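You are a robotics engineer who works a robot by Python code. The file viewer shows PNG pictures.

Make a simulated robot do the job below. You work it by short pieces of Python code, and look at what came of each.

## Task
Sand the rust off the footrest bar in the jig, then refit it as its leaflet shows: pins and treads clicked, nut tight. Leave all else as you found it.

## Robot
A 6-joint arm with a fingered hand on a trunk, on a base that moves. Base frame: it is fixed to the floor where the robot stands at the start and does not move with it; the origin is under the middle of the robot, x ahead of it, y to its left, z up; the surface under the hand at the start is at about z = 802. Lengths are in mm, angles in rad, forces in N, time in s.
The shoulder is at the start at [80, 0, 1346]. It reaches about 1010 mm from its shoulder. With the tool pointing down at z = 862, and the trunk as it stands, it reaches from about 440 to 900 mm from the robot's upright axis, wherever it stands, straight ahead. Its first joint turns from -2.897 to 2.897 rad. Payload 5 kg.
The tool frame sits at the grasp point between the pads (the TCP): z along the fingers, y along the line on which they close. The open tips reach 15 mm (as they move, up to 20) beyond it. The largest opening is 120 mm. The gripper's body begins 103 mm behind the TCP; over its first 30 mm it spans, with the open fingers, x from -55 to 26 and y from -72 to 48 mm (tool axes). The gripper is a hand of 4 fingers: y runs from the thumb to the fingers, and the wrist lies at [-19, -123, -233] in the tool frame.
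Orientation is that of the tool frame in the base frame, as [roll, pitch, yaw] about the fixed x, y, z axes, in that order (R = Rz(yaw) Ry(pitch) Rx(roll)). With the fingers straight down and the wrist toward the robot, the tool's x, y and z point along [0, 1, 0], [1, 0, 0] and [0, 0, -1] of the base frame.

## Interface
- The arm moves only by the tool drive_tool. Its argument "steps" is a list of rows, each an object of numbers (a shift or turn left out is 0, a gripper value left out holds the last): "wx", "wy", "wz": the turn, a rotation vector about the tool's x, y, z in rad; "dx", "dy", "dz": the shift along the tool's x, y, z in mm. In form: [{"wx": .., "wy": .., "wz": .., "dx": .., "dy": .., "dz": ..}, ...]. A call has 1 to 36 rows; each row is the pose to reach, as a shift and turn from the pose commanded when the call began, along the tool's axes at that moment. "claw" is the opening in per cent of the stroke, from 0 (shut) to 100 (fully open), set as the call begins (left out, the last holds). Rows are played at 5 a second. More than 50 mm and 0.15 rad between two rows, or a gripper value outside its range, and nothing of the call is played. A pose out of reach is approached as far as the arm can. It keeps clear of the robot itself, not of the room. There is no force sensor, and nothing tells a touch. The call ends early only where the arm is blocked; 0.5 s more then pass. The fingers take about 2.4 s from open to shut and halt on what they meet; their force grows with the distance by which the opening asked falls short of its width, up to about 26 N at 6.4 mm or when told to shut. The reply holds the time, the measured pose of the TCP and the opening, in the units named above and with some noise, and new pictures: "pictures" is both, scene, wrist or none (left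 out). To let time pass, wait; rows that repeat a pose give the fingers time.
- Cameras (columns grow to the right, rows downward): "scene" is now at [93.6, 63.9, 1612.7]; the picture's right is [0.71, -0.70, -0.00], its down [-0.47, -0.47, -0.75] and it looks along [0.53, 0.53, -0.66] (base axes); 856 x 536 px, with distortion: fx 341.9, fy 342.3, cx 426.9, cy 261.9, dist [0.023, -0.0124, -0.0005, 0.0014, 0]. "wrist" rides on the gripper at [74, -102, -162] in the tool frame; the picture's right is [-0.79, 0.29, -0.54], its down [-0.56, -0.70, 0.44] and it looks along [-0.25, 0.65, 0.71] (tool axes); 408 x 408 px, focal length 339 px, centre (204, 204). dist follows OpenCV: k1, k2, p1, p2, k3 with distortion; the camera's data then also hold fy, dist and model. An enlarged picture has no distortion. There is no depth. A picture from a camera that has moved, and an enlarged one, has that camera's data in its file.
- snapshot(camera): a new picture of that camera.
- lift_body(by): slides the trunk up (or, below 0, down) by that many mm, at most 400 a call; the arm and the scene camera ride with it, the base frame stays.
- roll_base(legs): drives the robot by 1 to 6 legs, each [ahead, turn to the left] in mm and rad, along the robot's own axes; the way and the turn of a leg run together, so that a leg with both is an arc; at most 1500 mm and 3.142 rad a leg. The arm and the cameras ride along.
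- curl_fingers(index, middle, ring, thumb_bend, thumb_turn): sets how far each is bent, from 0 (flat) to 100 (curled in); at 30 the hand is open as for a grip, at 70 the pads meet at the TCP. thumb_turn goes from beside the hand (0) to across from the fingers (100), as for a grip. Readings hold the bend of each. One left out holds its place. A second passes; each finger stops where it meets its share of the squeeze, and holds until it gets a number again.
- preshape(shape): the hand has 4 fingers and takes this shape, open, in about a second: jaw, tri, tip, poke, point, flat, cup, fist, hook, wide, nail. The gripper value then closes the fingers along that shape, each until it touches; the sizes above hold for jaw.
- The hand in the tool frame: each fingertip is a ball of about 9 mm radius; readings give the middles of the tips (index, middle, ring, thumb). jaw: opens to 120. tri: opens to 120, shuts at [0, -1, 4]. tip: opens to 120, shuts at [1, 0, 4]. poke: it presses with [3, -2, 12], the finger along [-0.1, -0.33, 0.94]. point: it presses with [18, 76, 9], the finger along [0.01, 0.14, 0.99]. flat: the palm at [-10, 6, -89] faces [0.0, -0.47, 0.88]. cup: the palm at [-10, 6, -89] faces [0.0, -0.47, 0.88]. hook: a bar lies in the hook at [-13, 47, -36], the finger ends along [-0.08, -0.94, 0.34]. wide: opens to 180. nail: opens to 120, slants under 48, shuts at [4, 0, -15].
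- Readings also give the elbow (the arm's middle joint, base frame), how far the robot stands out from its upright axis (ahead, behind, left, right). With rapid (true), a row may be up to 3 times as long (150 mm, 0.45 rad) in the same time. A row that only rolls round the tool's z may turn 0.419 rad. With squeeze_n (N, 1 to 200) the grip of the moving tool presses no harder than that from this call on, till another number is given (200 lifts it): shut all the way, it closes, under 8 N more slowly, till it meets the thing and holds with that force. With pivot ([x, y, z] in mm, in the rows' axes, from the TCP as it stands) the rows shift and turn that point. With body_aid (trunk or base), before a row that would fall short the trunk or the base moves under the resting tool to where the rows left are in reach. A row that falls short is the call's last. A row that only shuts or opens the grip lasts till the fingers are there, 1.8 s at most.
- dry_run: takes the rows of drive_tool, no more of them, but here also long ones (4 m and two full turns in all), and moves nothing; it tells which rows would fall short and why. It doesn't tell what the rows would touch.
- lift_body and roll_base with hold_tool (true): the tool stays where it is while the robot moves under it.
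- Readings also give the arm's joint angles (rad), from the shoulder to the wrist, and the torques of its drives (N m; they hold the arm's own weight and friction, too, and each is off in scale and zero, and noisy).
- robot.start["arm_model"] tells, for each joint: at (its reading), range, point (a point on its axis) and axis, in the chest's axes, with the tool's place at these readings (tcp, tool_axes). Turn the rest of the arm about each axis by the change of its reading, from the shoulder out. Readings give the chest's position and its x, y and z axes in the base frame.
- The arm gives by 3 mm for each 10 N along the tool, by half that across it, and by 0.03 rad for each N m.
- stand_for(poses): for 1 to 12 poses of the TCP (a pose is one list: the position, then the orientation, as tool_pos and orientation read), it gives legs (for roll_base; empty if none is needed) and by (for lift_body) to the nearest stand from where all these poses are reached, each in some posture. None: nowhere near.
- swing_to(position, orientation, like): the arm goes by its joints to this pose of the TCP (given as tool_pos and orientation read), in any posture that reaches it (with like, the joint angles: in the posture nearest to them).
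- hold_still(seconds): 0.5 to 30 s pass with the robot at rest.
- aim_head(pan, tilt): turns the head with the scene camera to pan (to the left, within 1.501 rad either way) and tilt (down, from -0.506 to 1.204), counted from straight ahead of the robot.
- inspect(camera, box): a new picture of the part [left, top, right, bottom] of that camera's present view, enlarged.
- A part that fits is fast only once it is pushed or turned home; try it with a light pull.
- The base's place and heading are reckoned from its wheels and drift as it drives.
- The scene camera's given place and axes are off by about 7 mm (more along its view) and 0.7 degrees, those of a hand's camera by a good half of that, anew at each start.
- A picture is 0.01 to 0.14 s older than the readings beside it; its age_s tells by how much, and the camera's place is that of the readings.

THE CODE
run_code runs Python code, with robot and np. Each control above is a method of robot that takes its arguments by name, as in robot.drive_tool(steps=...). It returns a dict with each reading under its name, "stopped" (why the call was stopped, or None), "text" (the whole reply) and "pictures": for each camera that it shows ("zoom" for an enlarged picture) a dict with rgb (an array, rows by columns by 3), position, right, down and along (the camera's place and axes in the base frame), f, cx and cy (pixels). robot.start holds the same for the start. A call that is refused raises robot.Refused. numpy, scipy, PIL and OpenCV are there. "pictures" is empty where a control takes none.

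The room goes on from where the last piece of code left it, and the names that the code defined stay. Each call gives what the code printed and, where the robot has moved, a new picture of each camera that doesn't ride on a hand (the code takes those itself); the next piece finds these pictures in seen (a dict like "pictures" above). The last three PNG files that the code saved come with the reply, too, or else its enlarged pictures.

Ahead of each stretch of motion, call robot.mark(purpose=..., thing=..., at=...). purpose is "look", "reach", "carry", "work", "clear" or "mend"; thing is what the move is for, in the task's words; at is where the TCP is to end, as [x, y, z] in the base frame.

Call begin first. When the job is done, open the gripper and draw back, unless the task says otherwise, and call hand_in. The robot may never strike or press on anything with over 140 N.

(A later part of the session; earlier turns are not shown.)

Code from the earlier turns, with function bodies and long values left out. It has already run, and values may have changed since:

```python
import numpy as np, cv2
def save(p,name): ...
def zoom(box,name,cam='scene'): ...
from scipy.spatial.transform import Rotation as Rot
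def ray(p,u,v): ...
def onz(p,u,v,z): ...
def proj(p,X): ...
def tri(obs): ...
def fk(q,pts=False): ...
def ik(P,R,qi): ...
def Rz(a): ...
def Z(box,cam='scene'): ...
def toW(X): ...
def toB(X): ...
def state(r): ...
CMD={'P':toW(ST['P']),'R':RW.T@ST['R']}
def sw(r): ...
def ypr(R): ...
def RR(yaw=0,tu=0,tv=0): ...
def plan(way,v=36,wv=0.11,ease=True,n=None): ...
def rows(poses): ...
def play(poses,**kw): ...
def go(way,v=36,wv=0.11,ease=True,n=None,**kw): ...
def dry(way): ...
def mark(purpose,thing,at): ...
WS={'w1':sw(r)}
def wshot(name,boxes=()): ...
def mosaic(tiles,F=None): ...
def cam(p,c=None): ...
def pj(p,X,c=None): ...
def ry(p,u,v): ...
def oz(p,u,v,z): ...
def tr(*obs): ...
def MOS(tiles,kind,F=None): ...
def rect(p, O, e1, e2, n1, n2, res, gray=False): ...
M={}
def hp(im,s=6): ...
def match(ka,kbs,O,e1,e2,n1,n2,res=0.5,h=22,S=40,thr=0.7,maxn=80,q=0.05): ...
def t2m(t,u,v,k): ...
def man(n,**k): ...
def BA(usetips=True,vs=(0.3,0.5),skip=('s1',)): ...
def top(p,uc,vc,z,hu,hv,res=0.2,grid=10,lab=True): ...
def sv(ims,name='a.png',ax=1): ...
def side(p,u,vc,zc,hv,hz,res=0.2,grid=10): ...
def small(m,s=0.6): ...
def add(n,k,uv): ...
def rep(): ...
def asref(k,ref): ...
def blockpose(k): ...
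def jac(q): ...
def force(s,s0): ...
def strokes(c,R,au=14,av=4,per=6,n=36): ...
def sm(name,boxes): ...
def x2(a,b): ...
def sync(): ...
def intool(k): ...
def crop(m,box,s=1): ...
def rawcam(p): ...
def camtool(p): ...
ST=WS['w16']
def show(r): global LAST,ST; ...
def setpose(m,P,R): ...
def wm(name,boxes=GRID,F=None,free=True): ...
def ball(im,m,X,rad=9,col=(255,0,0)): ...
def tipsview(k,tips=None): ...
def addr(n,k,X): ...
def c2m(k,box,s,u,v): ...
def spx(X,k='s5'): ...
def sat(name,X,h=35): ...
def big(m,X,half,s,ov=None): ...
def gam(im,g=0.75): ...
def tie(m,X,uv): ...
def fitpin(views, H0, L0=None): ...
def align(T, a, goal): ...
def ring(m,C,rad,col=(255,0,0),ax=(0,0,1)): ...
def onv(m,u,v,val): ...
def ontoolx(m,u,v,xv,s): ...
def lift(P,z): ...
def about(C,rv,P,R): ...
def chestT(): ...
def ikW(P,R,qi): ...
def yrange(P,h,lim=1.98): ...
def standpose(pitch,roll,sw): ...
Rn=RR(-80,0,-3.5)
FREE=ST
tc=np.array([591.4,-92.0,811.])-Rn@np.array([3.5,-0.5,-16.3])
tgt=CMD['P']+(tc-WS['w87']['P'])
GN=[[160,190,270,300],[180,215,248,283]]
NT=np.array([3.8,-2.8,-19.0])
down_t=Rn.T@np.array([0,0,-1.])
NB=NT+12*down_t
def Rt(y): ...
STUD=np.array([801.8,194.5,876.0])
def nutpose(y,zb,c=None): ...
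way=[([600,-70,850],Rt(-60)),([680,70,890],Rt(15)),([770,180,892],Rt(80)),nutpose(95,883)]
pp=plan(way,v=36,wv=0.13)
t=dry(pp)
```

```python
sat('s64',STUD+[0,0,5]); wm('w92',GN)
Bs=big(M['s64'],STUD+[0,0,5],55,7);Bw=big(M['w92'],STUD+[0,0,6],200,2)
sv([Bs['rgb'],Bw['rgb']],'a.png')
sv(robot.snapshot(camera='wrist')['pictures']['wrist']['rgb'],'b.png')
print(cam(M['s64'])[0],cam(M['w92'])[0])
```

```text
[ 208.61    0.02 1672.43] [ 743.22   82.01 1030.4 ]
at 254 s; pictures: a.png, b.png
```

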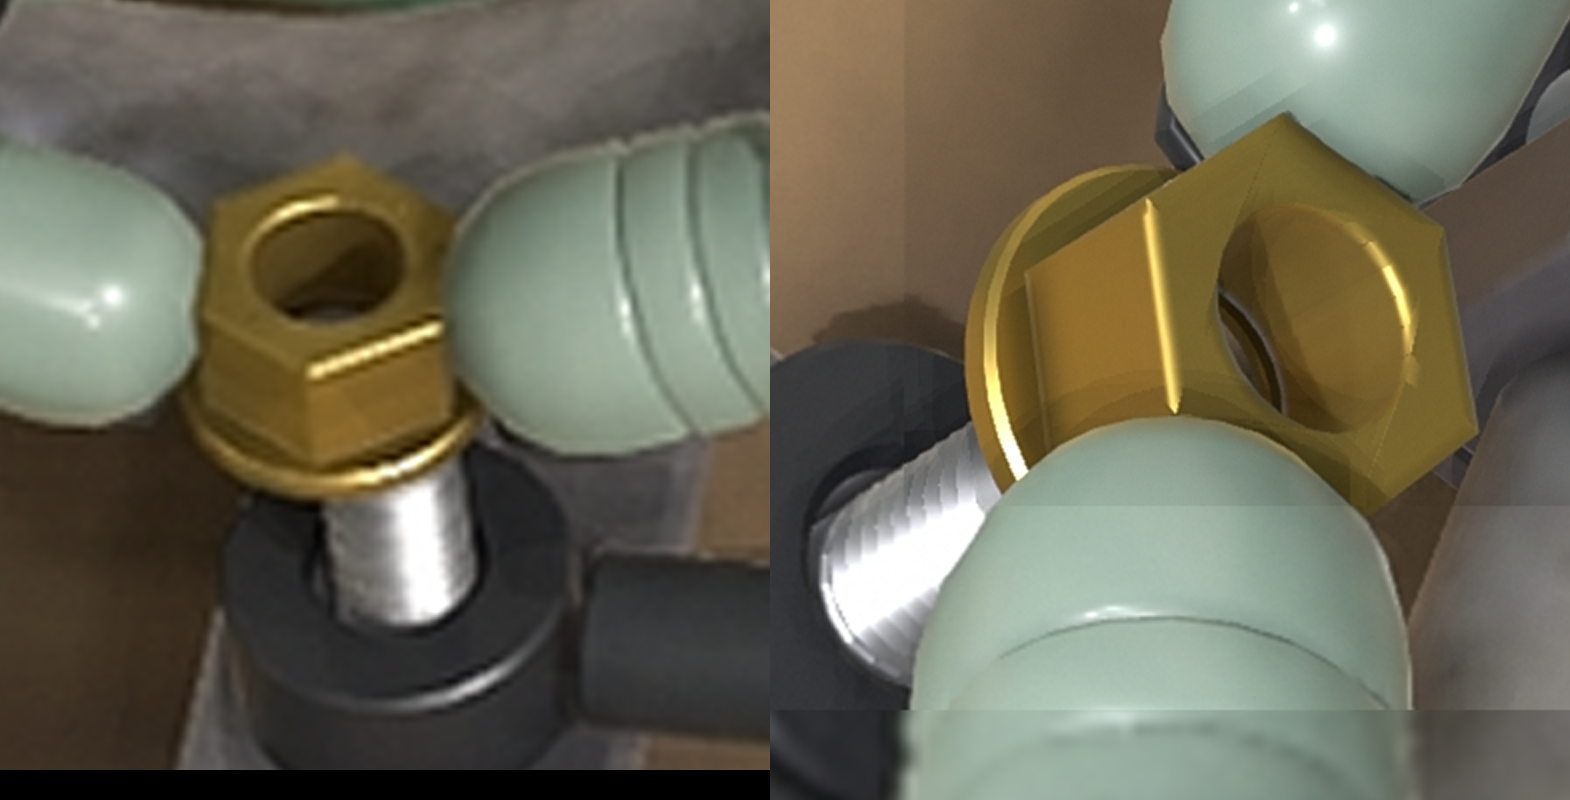

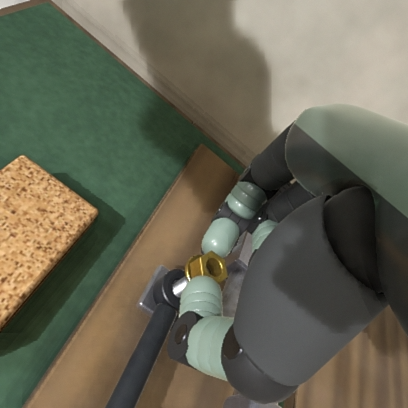

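View /tmp/a.png

```text
The path /tmp/a.png does not exist. Please provide a valid path.
```

```python
def ov(m,C=None,ax=(0,0,1),S=STUD):
    m=dict(m);m['rgb']=m['rgb'].copy()
    ring(m,[S[0],S[1],860.5],5,(255,0,0));ring(m,[S[0],S[1],860.5],12.5,(255,0,0));ring(m,[S[0],S[1],876],5,(255,0,0));ring(m,[S[0],S[1],868],5,(255,0,0))
    if C is not None:
        ax=np.array(ax,float)
        ring(m,C,10.85,(0,255,255),ax);ring(m,C+12*ax,5.4,(0,255,0),ax);ring(m,C,5.4,(0,0,255),ax)
    return m['rgb']
C=np.array([801.8,194.5,883.])
sv([ov(Bs,C),ov(Bw,C)],'a.png')
```

```text
at 254 s; pictures: a.png
```

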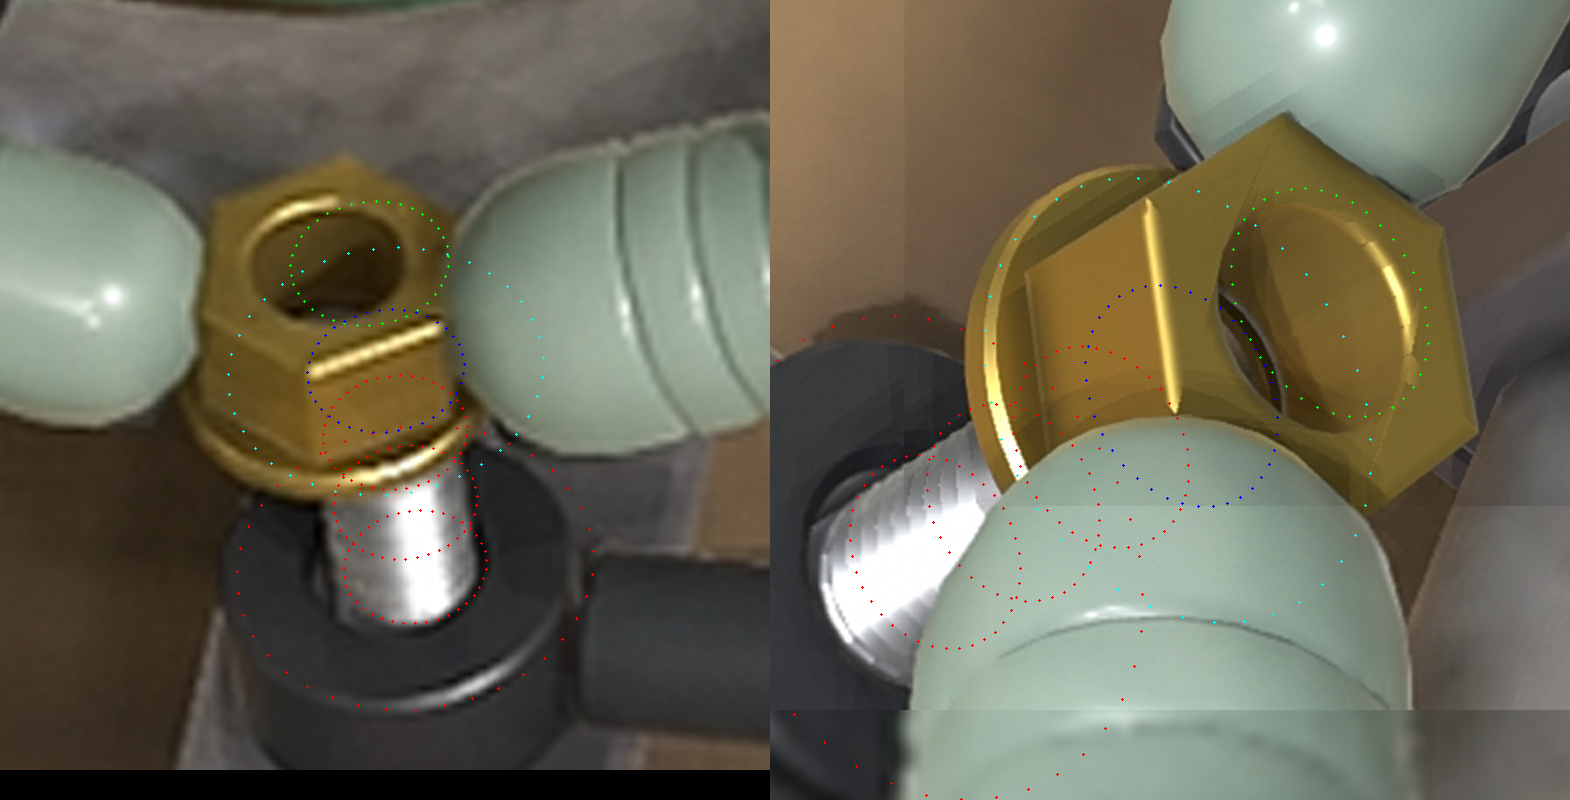

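```python
S0=np.array([801.8,194.5,860.5])
print(pj(Bs,S0),pj(Bw,S0))
Bs2=tie(Bs,S0,(405,567))
Xt,e=tr((Bs2,328,263),(Bw,1316-770,318));print(Xt,e)
C=Xt-[0,0,12]
sv([ov(Bs2,C),ov(Bw,C)],'a.png')
print('in tool',CMD['R'].T@(Xt-CMD['P']), ST['w'], LAST.get('fingertips'))
print([k for k in LAST])
```

```text
[414.83 566.41] [165.67 550.55]
tie px [-9.83  0.59] mm [-0.7   0.04]
[803.97 197.33 890.74] [0.72, 0.72]
in tool [  1.39  -0.44 -14.59] 12.3 [[5.3, 13.8, -14.2], [-11.4, -3.3, -68.5], [-32.5, -5.1, -77.2], [3.9, -20.3, -15.6]]
['stopped', 'text', 'time', 'tool_pos', 'orientation', 'gripper_width', 'shape', 'bend', 'fingertips', 'joint angles', 'joint torques', 'elbow', "joints allow a turn about the tool's z of", 'trunk travel left (down, up)', 'robot x, y, heading', 'stands out', 'chest position', 'chest axes', 'head pan, tilt', 'pictures']
at 254 s; pictures: a.png
```

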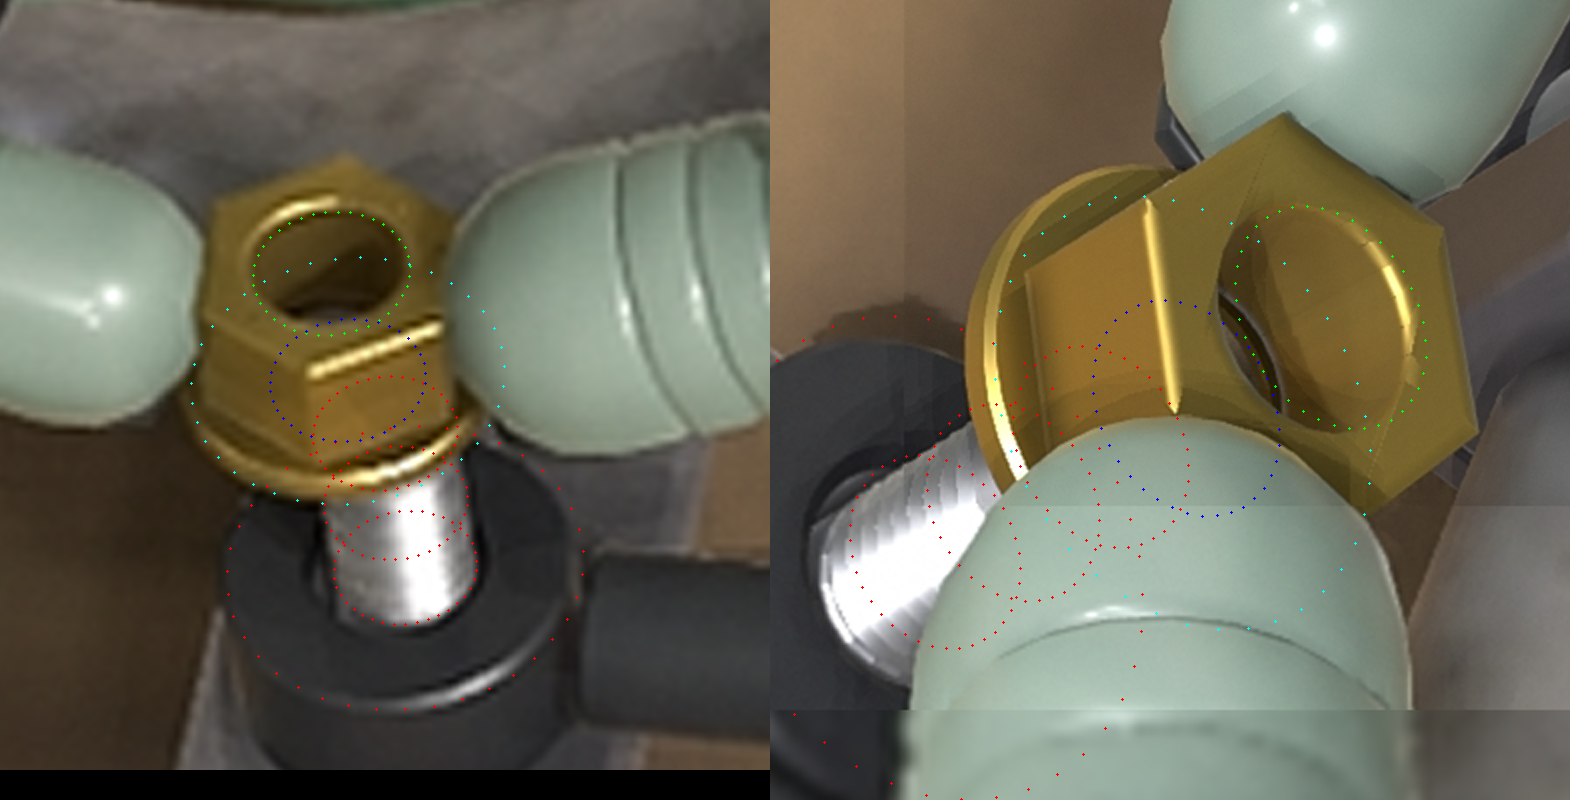

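```python
from scipy.optimize import least_squares
def hexpts(x,h=0):
    T=x[:3];Rn=Rot.from_rotvec([x[3],x[4],0]).as_matrix();a=x[5]+np.arange(6)*np.pi/3
    return T+(Rn@np.c_[x[6]*np.cos(a),x[6]*np.sin(a),-h*np.ones(6)].T).T
x0=np.r_[Xt,0,0,np.radians(5),9.81,10,0,0]
print(pj(Bs2,hexpts(x0)).round(),(pj(Bw,hexpts(x0))+[770,0]).round())
sv([cv2.resize(gam(Bs['rgb'],0.7),None,fx=1,fy=1),gam(Bw['rgb'],0.6)],'a.png')
```

```text
[[348. 162.]
 [217. 213.]
 [200. 325.]
 [315. 385.]
 [446. 333.]
 [462. 221.]] [[1496.  425.]
 [1453.  228.]
 [1293.  119.]
 [1163.  205.]
 [1200.  411.]
 [1372.  523.]]
at 254 s; pictures: a.png
```

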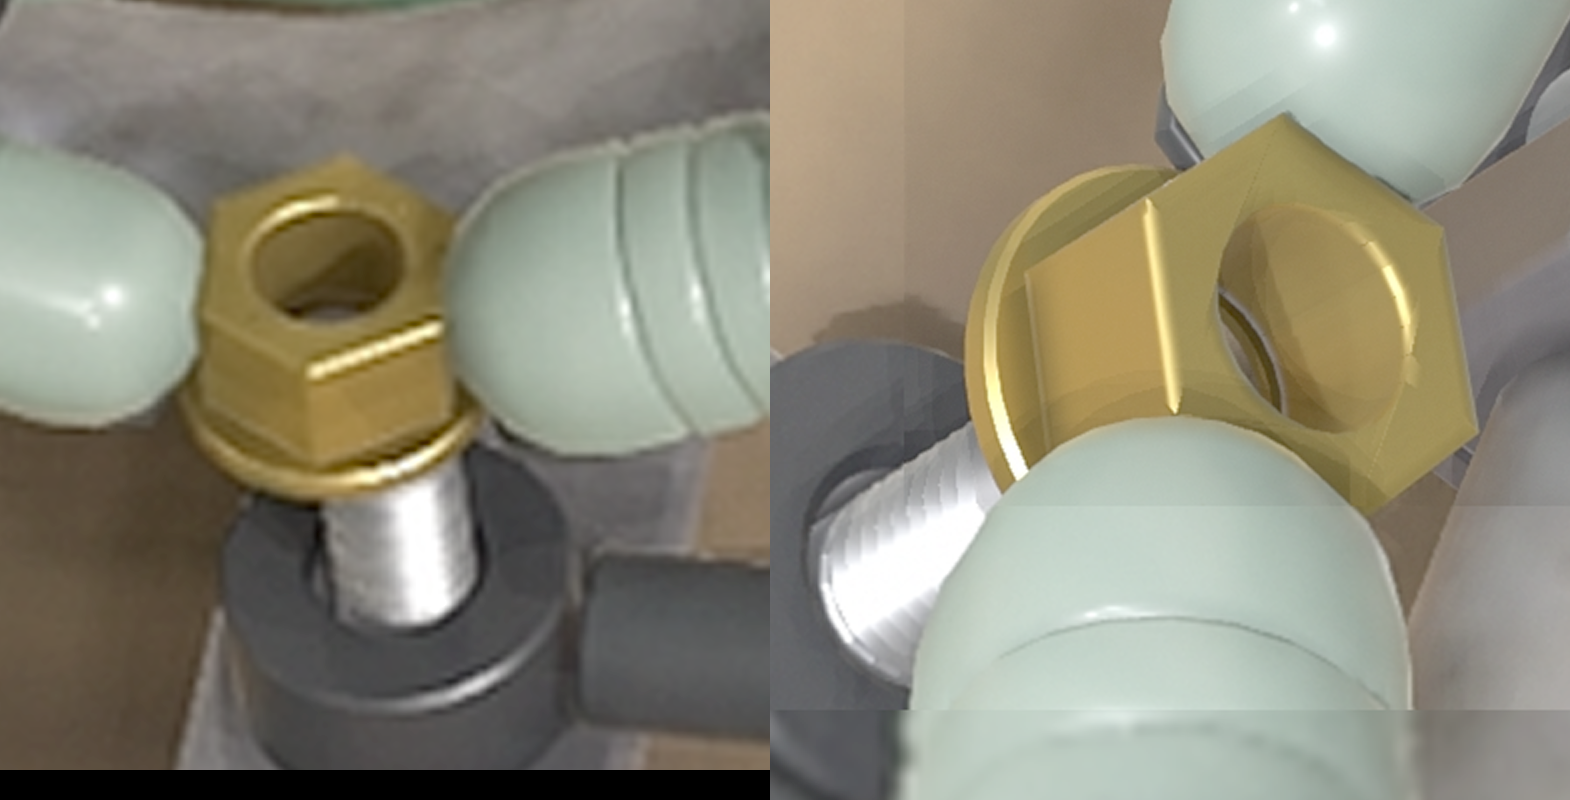

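```python
def cdist(m,C,rad,pts,ax=(0,0,1)):
    a=np.cross(ax,[1,0,0.3]);a/=np.linalg.norm(a);b=np.cross(ax,a)
    t=np.linspace(0,2*np.pi,720)[:,None];Q=pj(m,np.array(C)+rad*(np.cos(t)*a+np.sin(t)*b));c=pj(m,np.array(C,float))
    out=[]
    for p in np.array(pts,float):
        d=np.linalg.norm(Q-p,axis=1);i=d.argmin();tt=Q[(i+1)%719]-Q[i-1];n=np.array([tt[1],-tt[0]]);n/=np.linalg.norm(n)
        if n@(Q[i]-c)<0:n=-n
        out.append((p-Q[i])@n)
    return np.array(out)
def edged(m,S,rad,pts):
    a,b=pj(m,np.array([S[0],S[1],861.])),pj(m,np.array([S[0],S[1],874.]));t=(b-a)/np.linalg.norm(b-a);n=np.array([t[1],-t[0]])
    s=m['f']/np.linalg.norm(cam(m)[0]-[S[0],S[1],868])
    return np.array([abs((np.array(p)-a)@n)-rad*s for p in pts])
W_=np.array([770,0])
sT={0:(345,152),1:(213,206),2:(200,318),3:(308,374),4:(445,325)}
wT={0:(1478,432),1:(1442,228),2:(1287,113),3:(1148,198),4:(1176,412)}
sB={2:(203,402),3:(305,462),4:(450,412)};wB={3:(1026,275)}
def shifted(m,d):
    m=dict(m);m['cx']=m['cx']+d[0];m['cy']=m['cy']+d[1];return m
def res(x):
    s=shifted(Bs,x[8:10]);w=shifted(Bw,x[10:12]);E=np.r_[x[12:14],860.5];H=hexpts(x);L=hexpts(x,x[7])
    ax=Rot.from_rotvec([x[3],x[4],0]).apply([0,0,1.]);r=[]
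    for k,p in sT.items(): r+=list(pj(s,H[k])-p)
    for k,p in sB.items(): r+=list(pj(s,L[k])-p)
    for k,p in wT.items(): r+=list(pj(w,H[k])-p+W_)
    for k,p in wB.items(): r+=list(pj(w,L[k])-p+W_)
    r+=list(cdist(s,E,x[14],[(222,560),(250,655),(330,703),(430,700),(510,665),(568,560),(545,490)]))
    r+=list(cdist(w,E,x[14],np.array([(775,366),(820,345),(880,339),(960,352)])-W_))
    r+=list(cdist(s,E,x[15],[(303,570),(330,615),(390,632),(455,615),(485,565)]))
    r+=list(cdist(w,E,x[15],np.array([(806,530),(830,485),(885,467),(812,600),(850,665)])-W_))
    r+=list(edged(s,STUD,4.95,[(324,510),(331,590),(466,480),(476,570)]))
    r+=list(edged(w,STUD,4.95,np.array([(850,502),(960,432)])-W_))
    r+=[(x[8]+10)/20,x[9]/20]
    return np.array(r)
o=least_squares(res,np.r_[Xt,0,0,np.radians(5),9.81,9,-10,0,0,0,801.8,195,12.2,6.3],loss='soft_l1',f_scale=3);x=o.x
ax=Rot.from_rotvec([x[3],x[4],0]).apply([0,0,1.])
print(x.round(2),'axis',ax,np.degrees(x[3:6]),'rms',np.sqrt((o.fun**2).mean()));print(o.fun.round())
print('bottom',x[:3]-12*ax)
sv([ov(shifted(Bs,x[8:10]),x[:3]-12*ax,ax),ov(shifted(Bw,x[10:12]),x[:3]-12*ax,ax)],'a.png')
```

```text
[802.8  196.99 893.45   0.03   0.03   0.08   9.88   9.85 -11.44   0.65 -29.74  31.68 801.88 195.16  12.44   6.22] axis [ 0.03 -0.03  1.  ] [1.71 1.54 4.43] rms 3.736750532683232
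[  1.   0.  -1.  -7.  -7.  -8.   1.  -0.  -2.   1.  -0.  -1.  13.   2.   1.   4.  -0.  -1.  -1.   0.  -6.   1.  -1.   1.   2.  -0.   2.  -2.  -4.
  -1.   2.  -2.  -1.  -3.  -4.   1.   1.   1.  10.   3.  -2.  -4.   1.   2.   1.  -2. -12.   1.   5.  -0.   5.   5.   1.   0.   0.  -0.   0.]
bottom [802.48 197.35 881.46]
at 254 s; pictures: a.png
```

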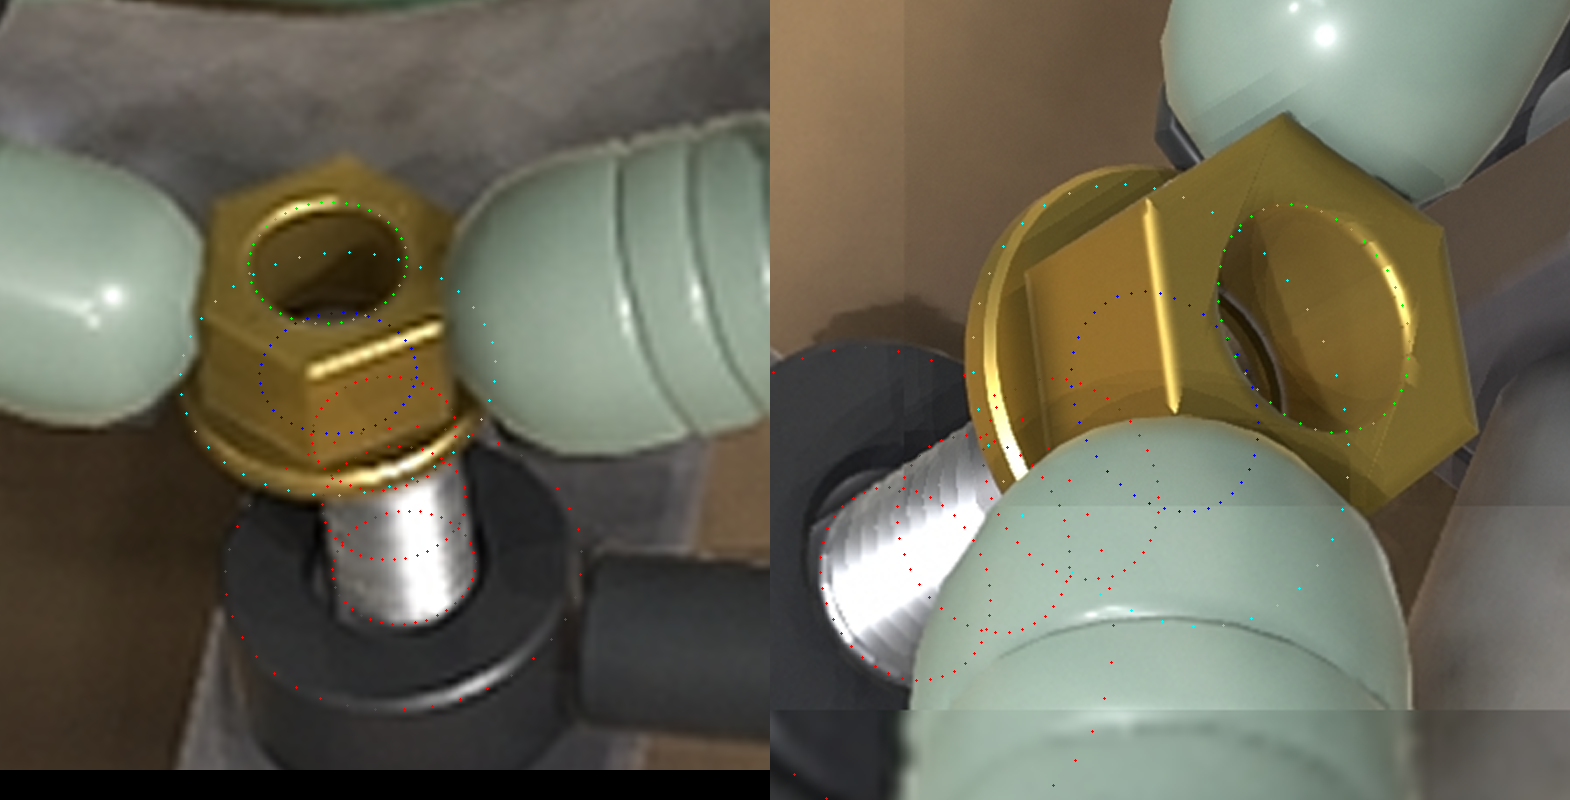

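```python
SC=np.array([801.1,191.7])
R95=Rot.from_rotvec([-x[3]*0.8,-x[4]*0.8,0]).as_matrix()@Rt(95)
def np2(y,zb,c=None):
    c=SC if c is None else c
    R=Rot.from_euler('z',y-95,degrees=True).as_matrix()@R95
    return np.array([c[0],c[1],zb+1.5])-R@NB,R
P,R=np2(95,877.5)
mark('carry','nut',P)
r=go([(P,R)],v=2.0);FREE=dict(ST)
sat('s65',STUD+[0,0,5]); wm('w93',GN)
Bs=big(M['s65'],STUD+[0,0,5],55,7);Bw=big(M['w93'],STUD+[0,0,6],200,2)
sv([ov(shifted(Bs,x[8:10]),STUD+[0,0,1.5]),Bw['rgb']],'a.png')
```

```text
t 255.8 stop None P [804.38 194.42 871.5 ] err [-0.31 -1.39 -0.68] ang [-0.71 -2.07 95.2 ] w 12.3
at 256 s; pictures: scene, a.png
```

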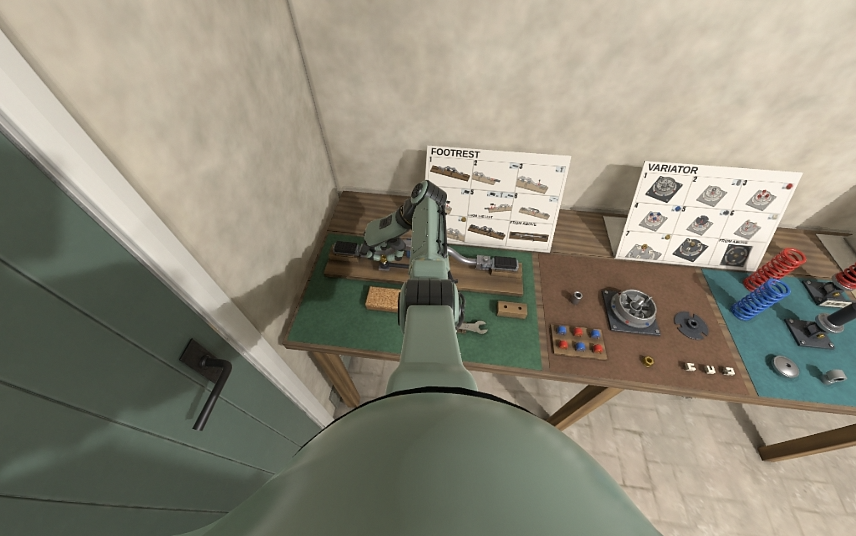

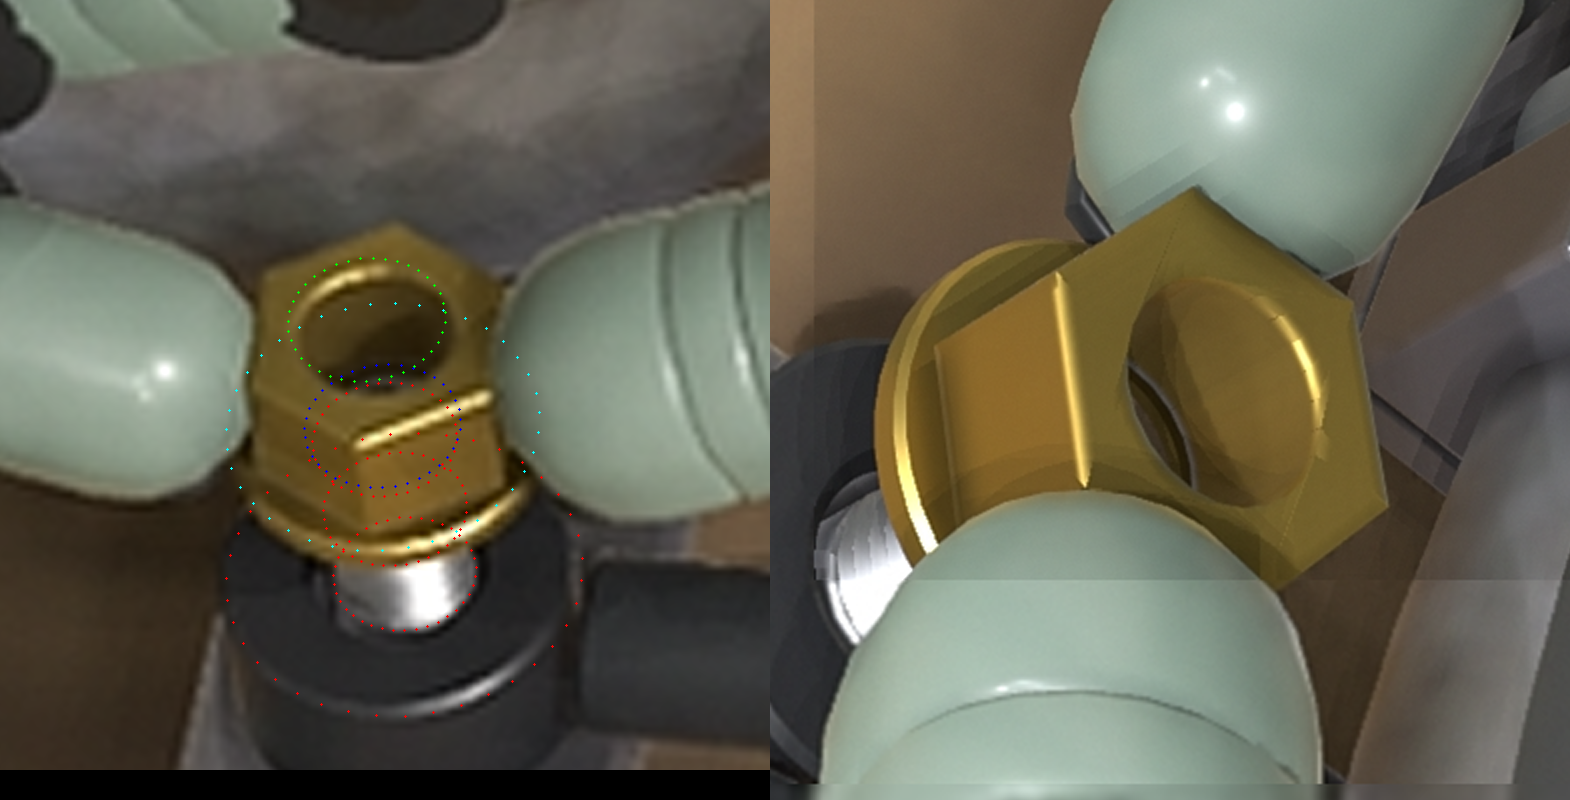

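```python
def fitn(Bs,Bw,sT,wT,sB,wB,es,ew,x0):
    def res(y):
        s=shifted(Bs,y[6:8]);w=shifted(Bw,y[8:10]);E=np.r_[801.88,195.16,860.5];xx=np.r_[y[:6],9.88];H=hexpts(xx);L=hexpts(xx,9.85);r=[]
        for k,p in sT.items(): r+=list(pj(s,H[k])-p)
        for k,p in sB.items(): r+=list(pj(s,L[k])-p)
        for k,p in wT.items(): r+=list(pj(w,H[k])-p+W_)
        for k,p in wB.items(): r+=list(pj(w,L[k])-p+W_)
        for rad,pts in es: r+=list(cdist(s,E,rad,pts))
        for rad,pts in ew: r+=list(cdist(w,E,rad,np.array(pts)-W_))
        return np.array(r)
    o=least_squares(res,x0,loss='soft_l1',f_scale=3);y=o.x;ax=Rot.from_rotvec([y[3],y[4],0]).apply([0,0,1.])
    print(y.round(2),'axis',ax,'bottom',y[:3]-12*ax,'rms',np.sqrt((o.fun**2).mean()));return y,ax
y,ax=fitn(Bs,Bw,{0:(395,222),1:(262,275),2:(250,388),3:(356,445),4:(494,396)},{0:(1389,506),1:(1352,302),2:(1197,187),3:(1058,273),4:(1086,486)},
 {3:(360,532),4:(503,485)},{3:(936,349)},[(12.44,[(222,565),(250,660),(330,708),(430,705),(510,670),(568,565)]),(6.22,[(303,574),(330,619),(390,636),(455,619),(485,569)])],
 [(12.44,[(775,372),(820,348),(880,338)]),(6.22,[(812,530),(836,485),(818,600),(850,655)])],np.r_[STUD[:2],889,0,0,.08,-11,0,-30,30])
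```

```text
[800.79 193.58 889.3    0.01   0.01   0.08 -11.89  -0.31 -15.39  39.52] axis [ 0.01 -0.01  1.  ] bottom [800.66 193.7  877.3 ] rms 2.8405142639700336
at 256 s; pictures: none, as the robot has not moved
```

```python
SC=np.array([801.8,192.3])
P,R=np2(95,873.5)
mark('carry','nut',P)
r=go([np2(95,876.6),(P,R)],v=1.2);print(force(ST,FREE))
sat('s66',STUD+[0,0,5]); wm('w94',GN)
Bs=big(M['s66'],STUD+[0,0,5],55,7);Bw=big(M['w94'],STUD+[0,0,6],200,2)
sv([ov(shifted(Bs,x[8:10]),STUD+[0,0,-2.5]),Bw['rgb']],'a.png');print(LAST['fingertips'])
```

```text
t 257.4 stop None P [805.99 195.75 867.45] err [ 0.6  -0.66 -0.73] ang [-1.17 -2.13 95.14] w 12.2
[ 0.18 -0.07  0.21]
[[5.3, 13.8, -14.2], [-11.4, -3.3, -68.5], [-32.5, -5.1, -77.2], [3.2, -19.7, -16.0]]
at 257 s; pictures: scene, a.png
```

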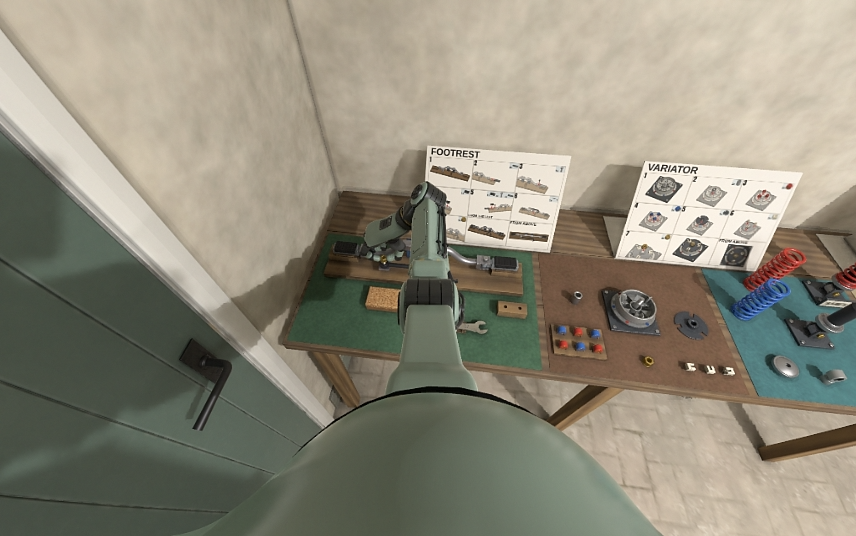

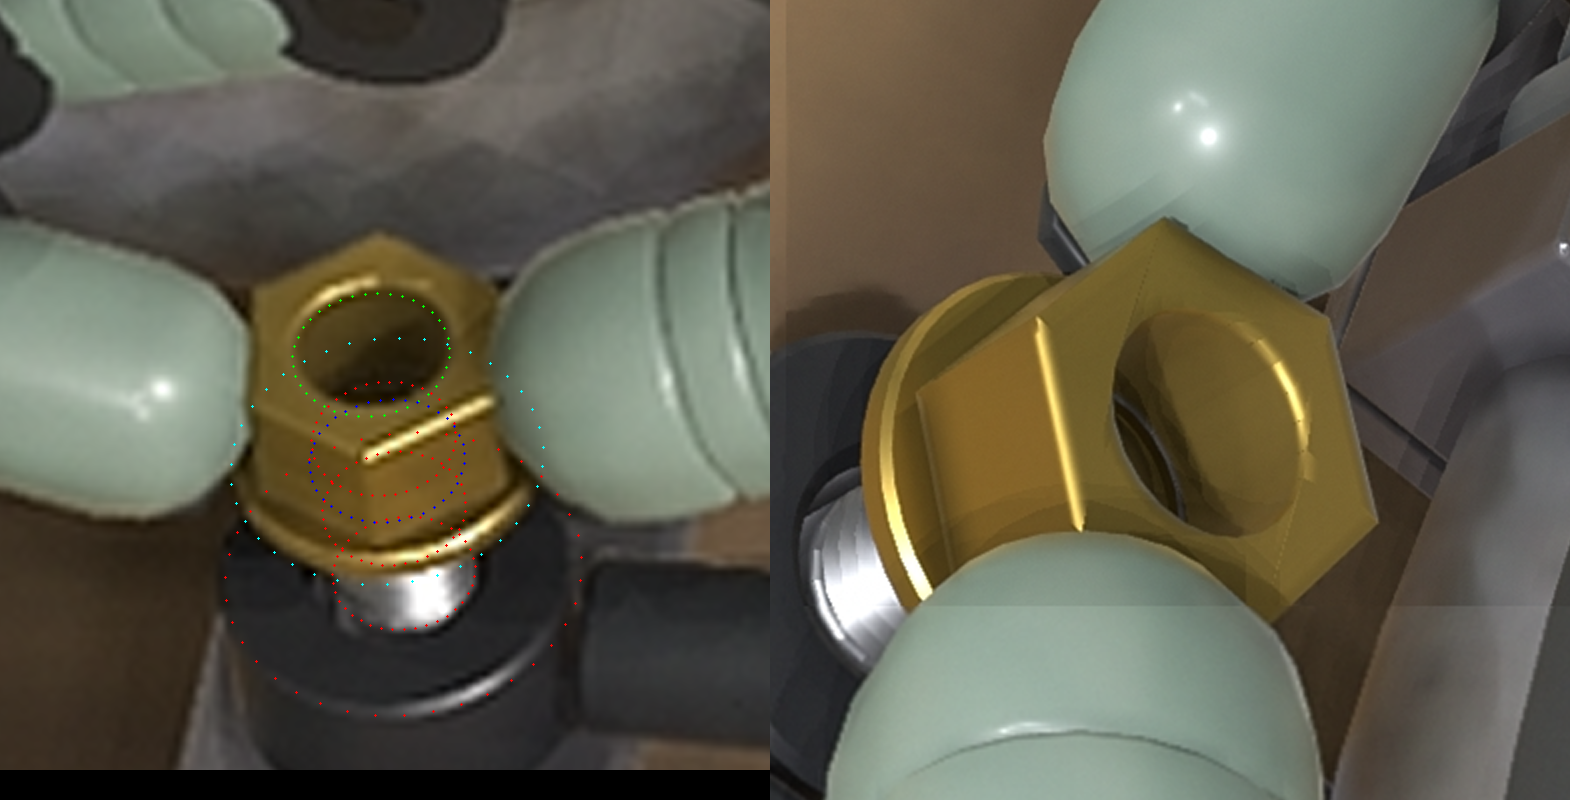

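```python
y,ax=fitn(Bs,Bw,{0:(380,232),1:(252,292),2:(249,405),3:(362,458),4:(494,400)},{0:(1378,522),1:(1330,320),2:(1168,217),3:(1039,318),4:(1081,530)},
 {3:(368,545),4:(503,490)},{3:(918,395)},[(12.44,[(220,565),(250,660),(330,708),(430,705),(510,670),(568,565)]),(6.22,[(303,574),(330,619),(390,636),(455,619),(485,569)])],
 [(12.44,[(775,352),(820,335),(880,335)]),(6.22,[(799,530),(826,478),(803,600),(840,655)])],np.r_[STUD[:2],889,0,0,.08,-11,0,-30,30])
print(np.degrees(y[5]))
```

```text
[802.74 194.66 885.26   0.01  -0.01   0.15 -11.46  -0.   -19.95  34.41] axis [-0.01 -0.01  1.  ] bottom [802.81 194.81 873.26] rms 2.498611557617732
8.350236821267606
at 257 s; pictures: none, as the robot has not moved
```

```python
SC=np.array([801.2,192.3])
P,R=np2(95,869.5)
mark('carry','nut',P)
r=go([(P,R)],v=1.6);print(force(ST,FREE))
def nutlook(ks,kw,dz):
    global Bs,Bw
    sat(ks,STUD+[0,0,5]); wm(kw,GN)
    Bs=big(M[ks],STUD+[0,0,5],55,7);Bw=big(M[kw],STUD+[0,0,2],200,2)
    sv([ov(shifted(Bs,x[8:10]),STUD+[0,0,dz]),Bw['rgb']],'a.png');print(LAST['fingertips'])
nutlook('s67','w95',-6.5)
```

```text
t 258.5 stop None P [804.85 195.49 863.65] err [ 0.06 -0.92 -0.53] ang [-1.16 -2.13 95.21] w 12.2
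[ 0.   -0.3   0.74]
[[5.3, 13.8, -14.2], [-11.4, -3.3, -68.5], [-32.5, -5.1, -77.2], [3.2, -19.7, -16.0]]
at 259 s; pictures: scene, a.png
```

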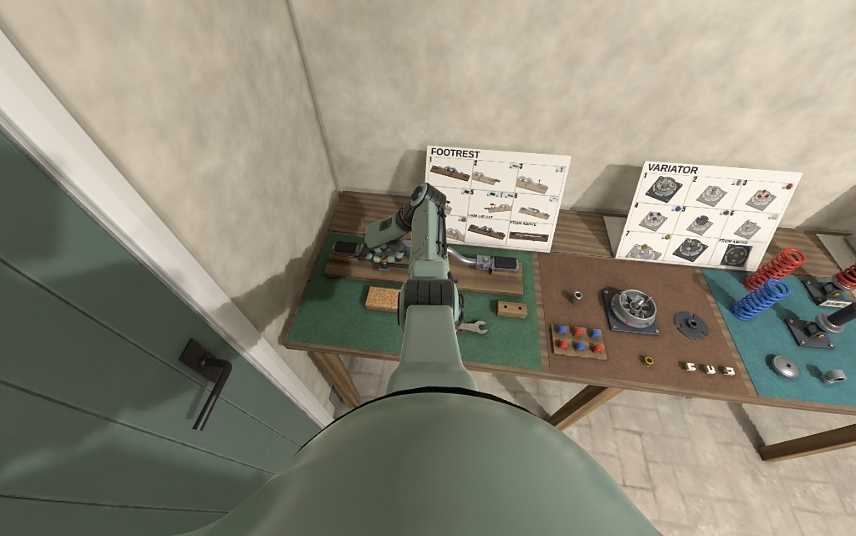

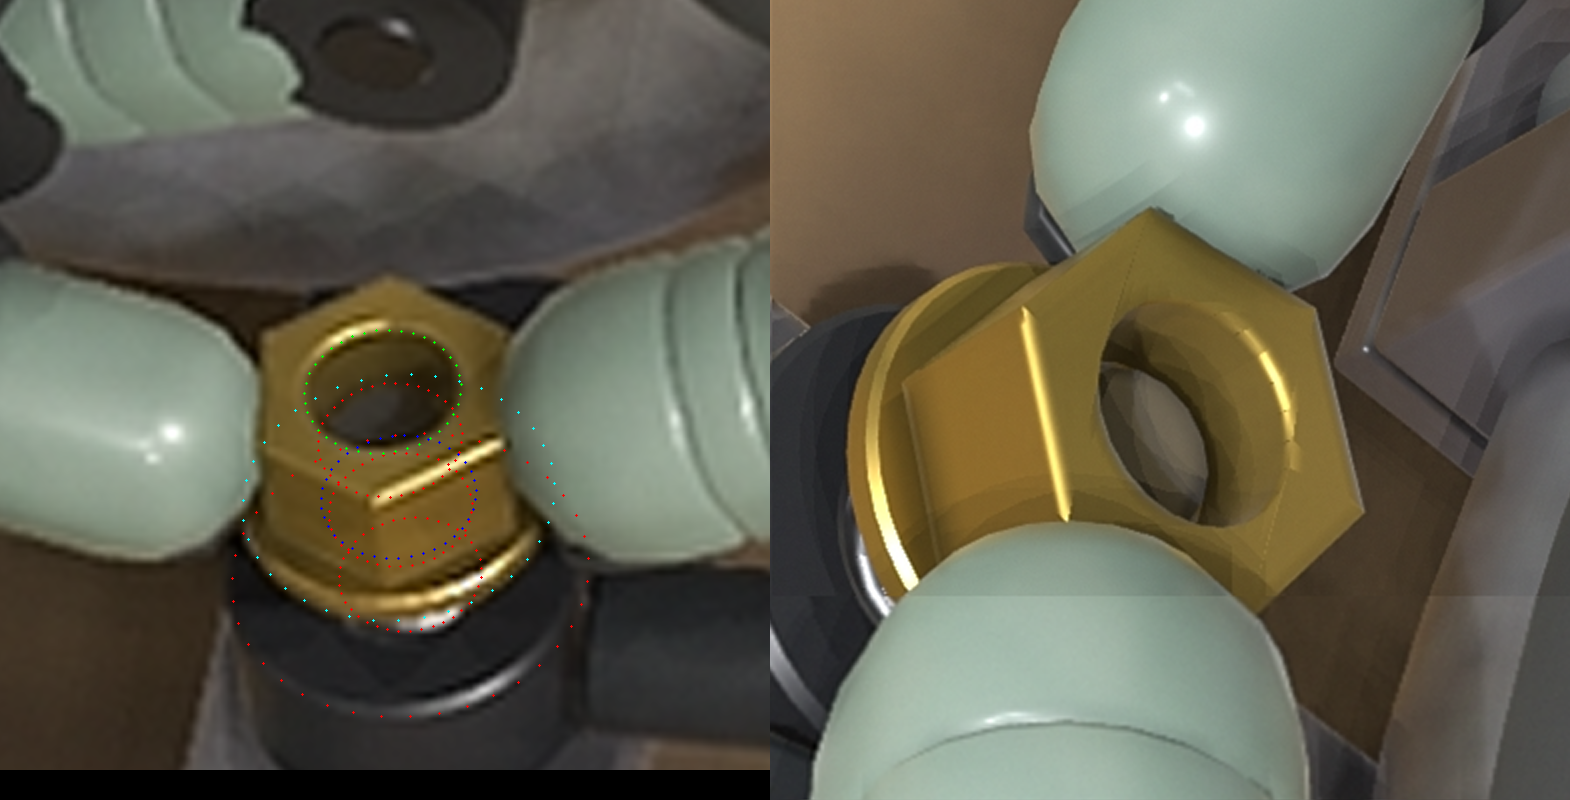

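```python
P,R=np2(95,864.5)
mark('carry','nut',P)
r=go([(P,R)],v=1.8);print(force(ST,FREE))
nutlook('s68','w96',-11.5)
```

```text
t 259.6 stop None P [804.84 194.93 861.31] err [ 0.05 -1.47  2.13] ang [-1.19 -2.09 95.17] w 13.1
[ 0.85  0.14 -4.09]
[[5.3, 13.8, -14.2], [-11.4, -3.3, -68.5], [-32.5, -5.1, -77.2], [3.2, -19.7, -16.0]]
at 260 s; pictures: scene, a.png
```

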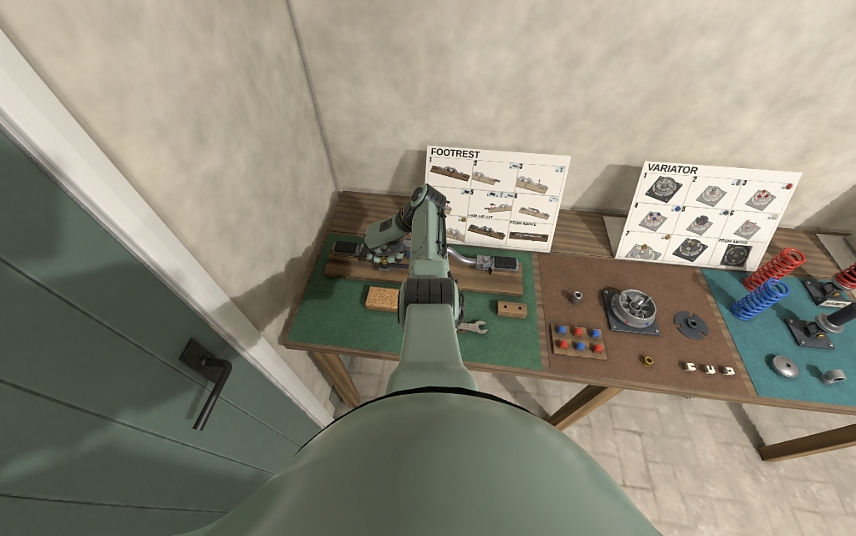

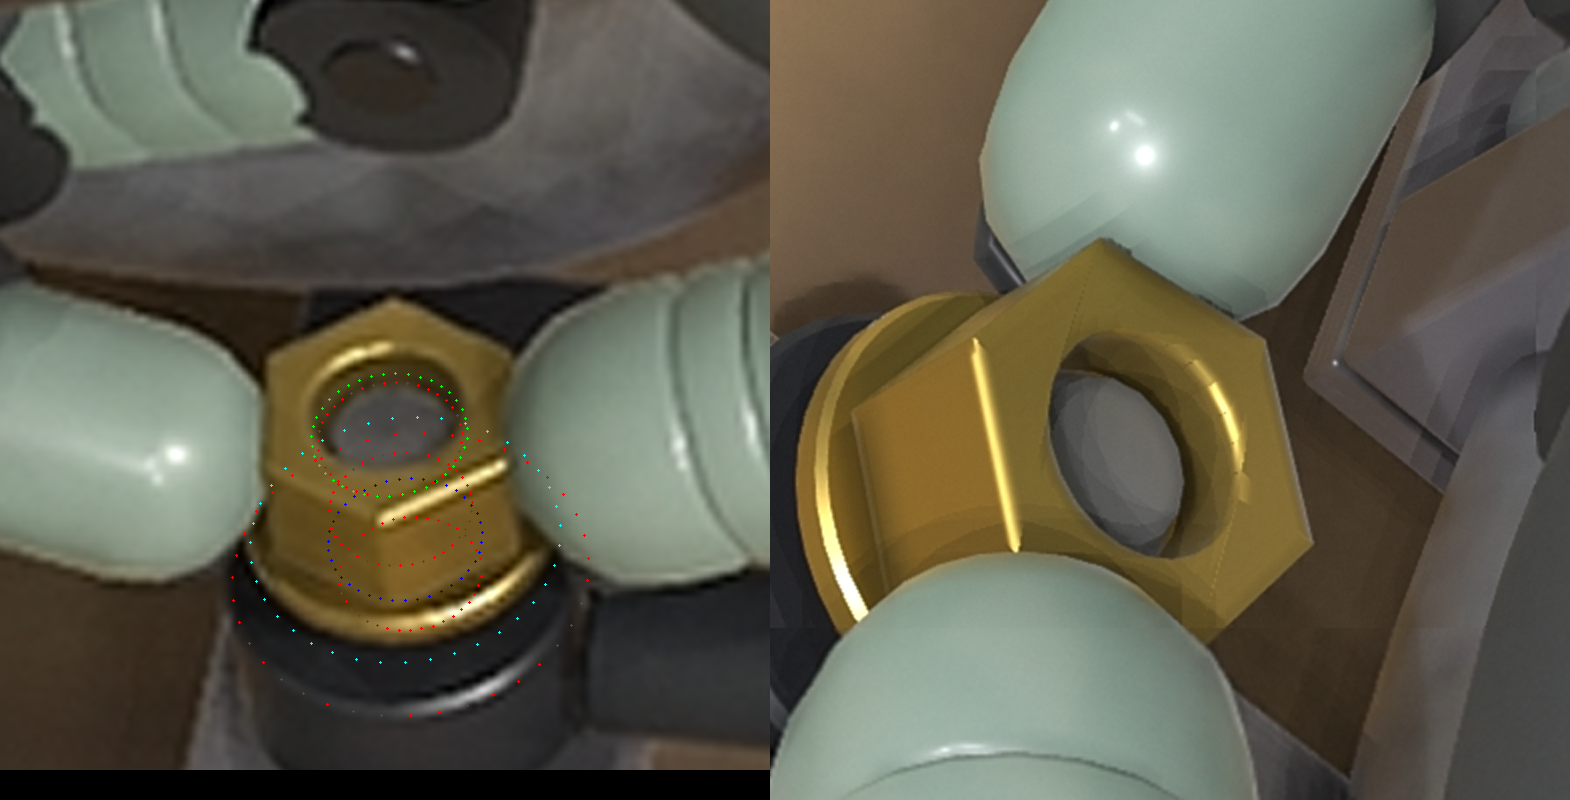

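```python
vb=np.array([280,240,205,195,185,175,165,155,145,135,60]);zb=np.array([854,854,854,859,867,877,888,895,897,897,897])
vv=np.linspace(280,60,441);BAR=np.c_[np.full_like(vv,843.5),vv,np.interp(-vv,-vb,zb)]
def dbar(X): return np.linalg.norm(BAR-X,axis=1).min()-10
def dbox(X,lo,hi): return np.linalg.norm(np.maximum(np.maximum(np.array(lo)-X,X-np.array(hi)),0))
def dobs(X): return min(dbar(X),dbox(X,[831,112,821],[857,145,910]),dbox(X,[829,237,821],[858,276,868.6]),dbox(X,[835,254,860],[851,270,879]))
pts={'ringPIP':(-36,24,-44),'ringDIP':(-34,2,-54),'midPIP':(-14,26,-38),'midDIP':(-12,3,-46),'idxPIP':(4,51,-44),'idxDIP':(5,31,-21),'thumbK':(3,-45,-28)}
for yv in range(100,-40,-10):
    P,R=np2(yv,866.5);print(yv,{k:round(dobs(P+R@np.array(p))-10.5,1) for k,p in pts.items()})
sat('s69',STUD+[20,0,30]);sv(gam(big(M['s69'],STUD+[20,0,30],130,3.5)['rgb'],0.7),'a.png')
m=big(M['s69'],STUD+[20,0,30],130,3.5);im=gam(m['rgb'],0.7).copy()
for k,p in pts.items():
    u,v=pj(m,ST['P']+[0,2.5,0]+ST['R']@np.array(p));cv2.circle(im,(int(u),int(v)),4,(255,0,0),-1);cv2.putText(im,k,(int(u),int(v)),0,0.5,(255,255,0))
sv(im,'a.png')
```

```text
100 {'ringPIP': np.float64(29.5), 'ringDIP': np.float64(26.5), 'midPIP': np.float64(27.5), 'midDIP': np.float64(27.7), 'idxPIP': np.float64(42.4), 'idxDIP': np.float64(29.3), 'thumbK': np.float64(12.3)}
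90 {'ringPIP': np.float64(31.4), 'ringDIP': np.float64(21.7), 'midPIP': np.float64(26.7), 'midDIP': np.float64(25.6), 'idxPIP': np.float64(34.9), 'idxDIP': np.float64(23.9), 'thumbK': np.float64(19.3)}
80 {'ringPIP': np.float64(26.2), 'ringDIP': np.float64(17.1), 'midPIP': np.float64(27.3), 'midDIP': np.float64(23.6), 'idxPIP': np.float64(28.4), 'idxDIP': np.float64(19.1), 'thumbK': np.float64(26.6)}
70 {'ringPIP': np.float64(20.8), 'ringDIP': np.float64(13.4), 'midPIP': np.float64(26.0), 'midDIP': np.float64(21.8), 'idxPIP': np.float64(23.8), 'idxDIP': np.float64(15.4), 'thumbK': np.float64(34.0)}
60 {'ringPIP': np.float64(14.9), 'ringDIP': np.float64(10.5), 'midPIP': np.float64(21.7), 'midDIP': np.float64(20.4), 'idxPIP': np.float64(22.2), 'idxDIP': np.float64(13.3), 'thumbK': np.float64(41.1)}
50 {'ringPIP': np.float64(8.9), 'ringDIP': np.float64(8.5), 'midPIP': np.float64(17.4), 'midDIP': np.float64(19.5), 'idxPIP': np.float64(24.0), 'idxDIP': np.float64(13.5), 'thumbK': np.float64(48.0)}
40 {'ringPIP': np.float64(3.2), 'ringDIP': np.float64(8.0), 'midPIP': np.float64(13.2), 'midDIP': np.float64(19.1), 'idxPIP': np.float64(28.1), 'idxDIP': np.float64(13.4), 'thumbK': np.float64(53.8)}
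30 {'ringPIP': np.float64(-1.4), 'ringDIP': np.float64(9.4), 'midPIP': np.float64(9.0), 'midDIP': np.float64(19.3), 'idxPIP': np.float64(31.5), 'idxDIP': np.float64(11.2), 'thumbK': np.float64(58.2)}
20 {'ringPIP': np.float64(-4.8), 'ringDIP': np.float64(9.8), 'midPIP': np.float64(5.2), 'midDIP': np.float64(20.1), 'idxPIP': np.float64(26.9), 'idxDIP': np.float64(7.1), 'thumbK': np.float64(61.8)}
10 {'ringPIP': np.float64(-4.9), 'ringDIP': np.float64(13.0), 'midPIP': np.float64(2.2), 'midDIP': np.float64(21.4), 'idxPIP': np.float64(21.1), 'idxDIP': np.float64(3.1), 'thumbK': np.float64(64.5)}
0 {'ringPIP': np.float64(-1.5), 'ringDIP': np.float64(18.1), 'midPIP': np.float64(0.7), 'midDIP': np.float64(23.2), 'idxPIP': np.float64(14.8), 'idxDIP': np.float64(-1.0), 'thumbK': np.float64(66.2)}
-10 {'ringPIP': np.float64(1.1), 'ringDIP': np.float64(24.0), 'midPIP': np.float64(1.3), 'midDIP': np.float64(25.3), 'idxPIP': np.float64(8.2), 'idxDIP': np.float64(-4.6), 'thumbK': np.float64(66.9)}
-20 {'ringPIP': np.float64(8.1), 'ringDIP': np.float64(30.3), 'midPIP': np.float64(3.6), 'midDIP': np.float64(27.7), 'idxPIP': np.float64(2.2), 'idxDIP': np.float64(-6.9), 'thumbK': np.float64(66.1)}
-30 {'ringPIP': np.float64(16.1), 'ringDIP': np.float64(36.7), 'midPIP': np.float64(7.3), 'midDIP': np.float64(30.2), 'idxPIP': np.float64(-3.6), 'idxDIP': np.float64(-7.3), 'thumbK': np.float64(60.9)}
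at 260 s; pictures: a.png
```

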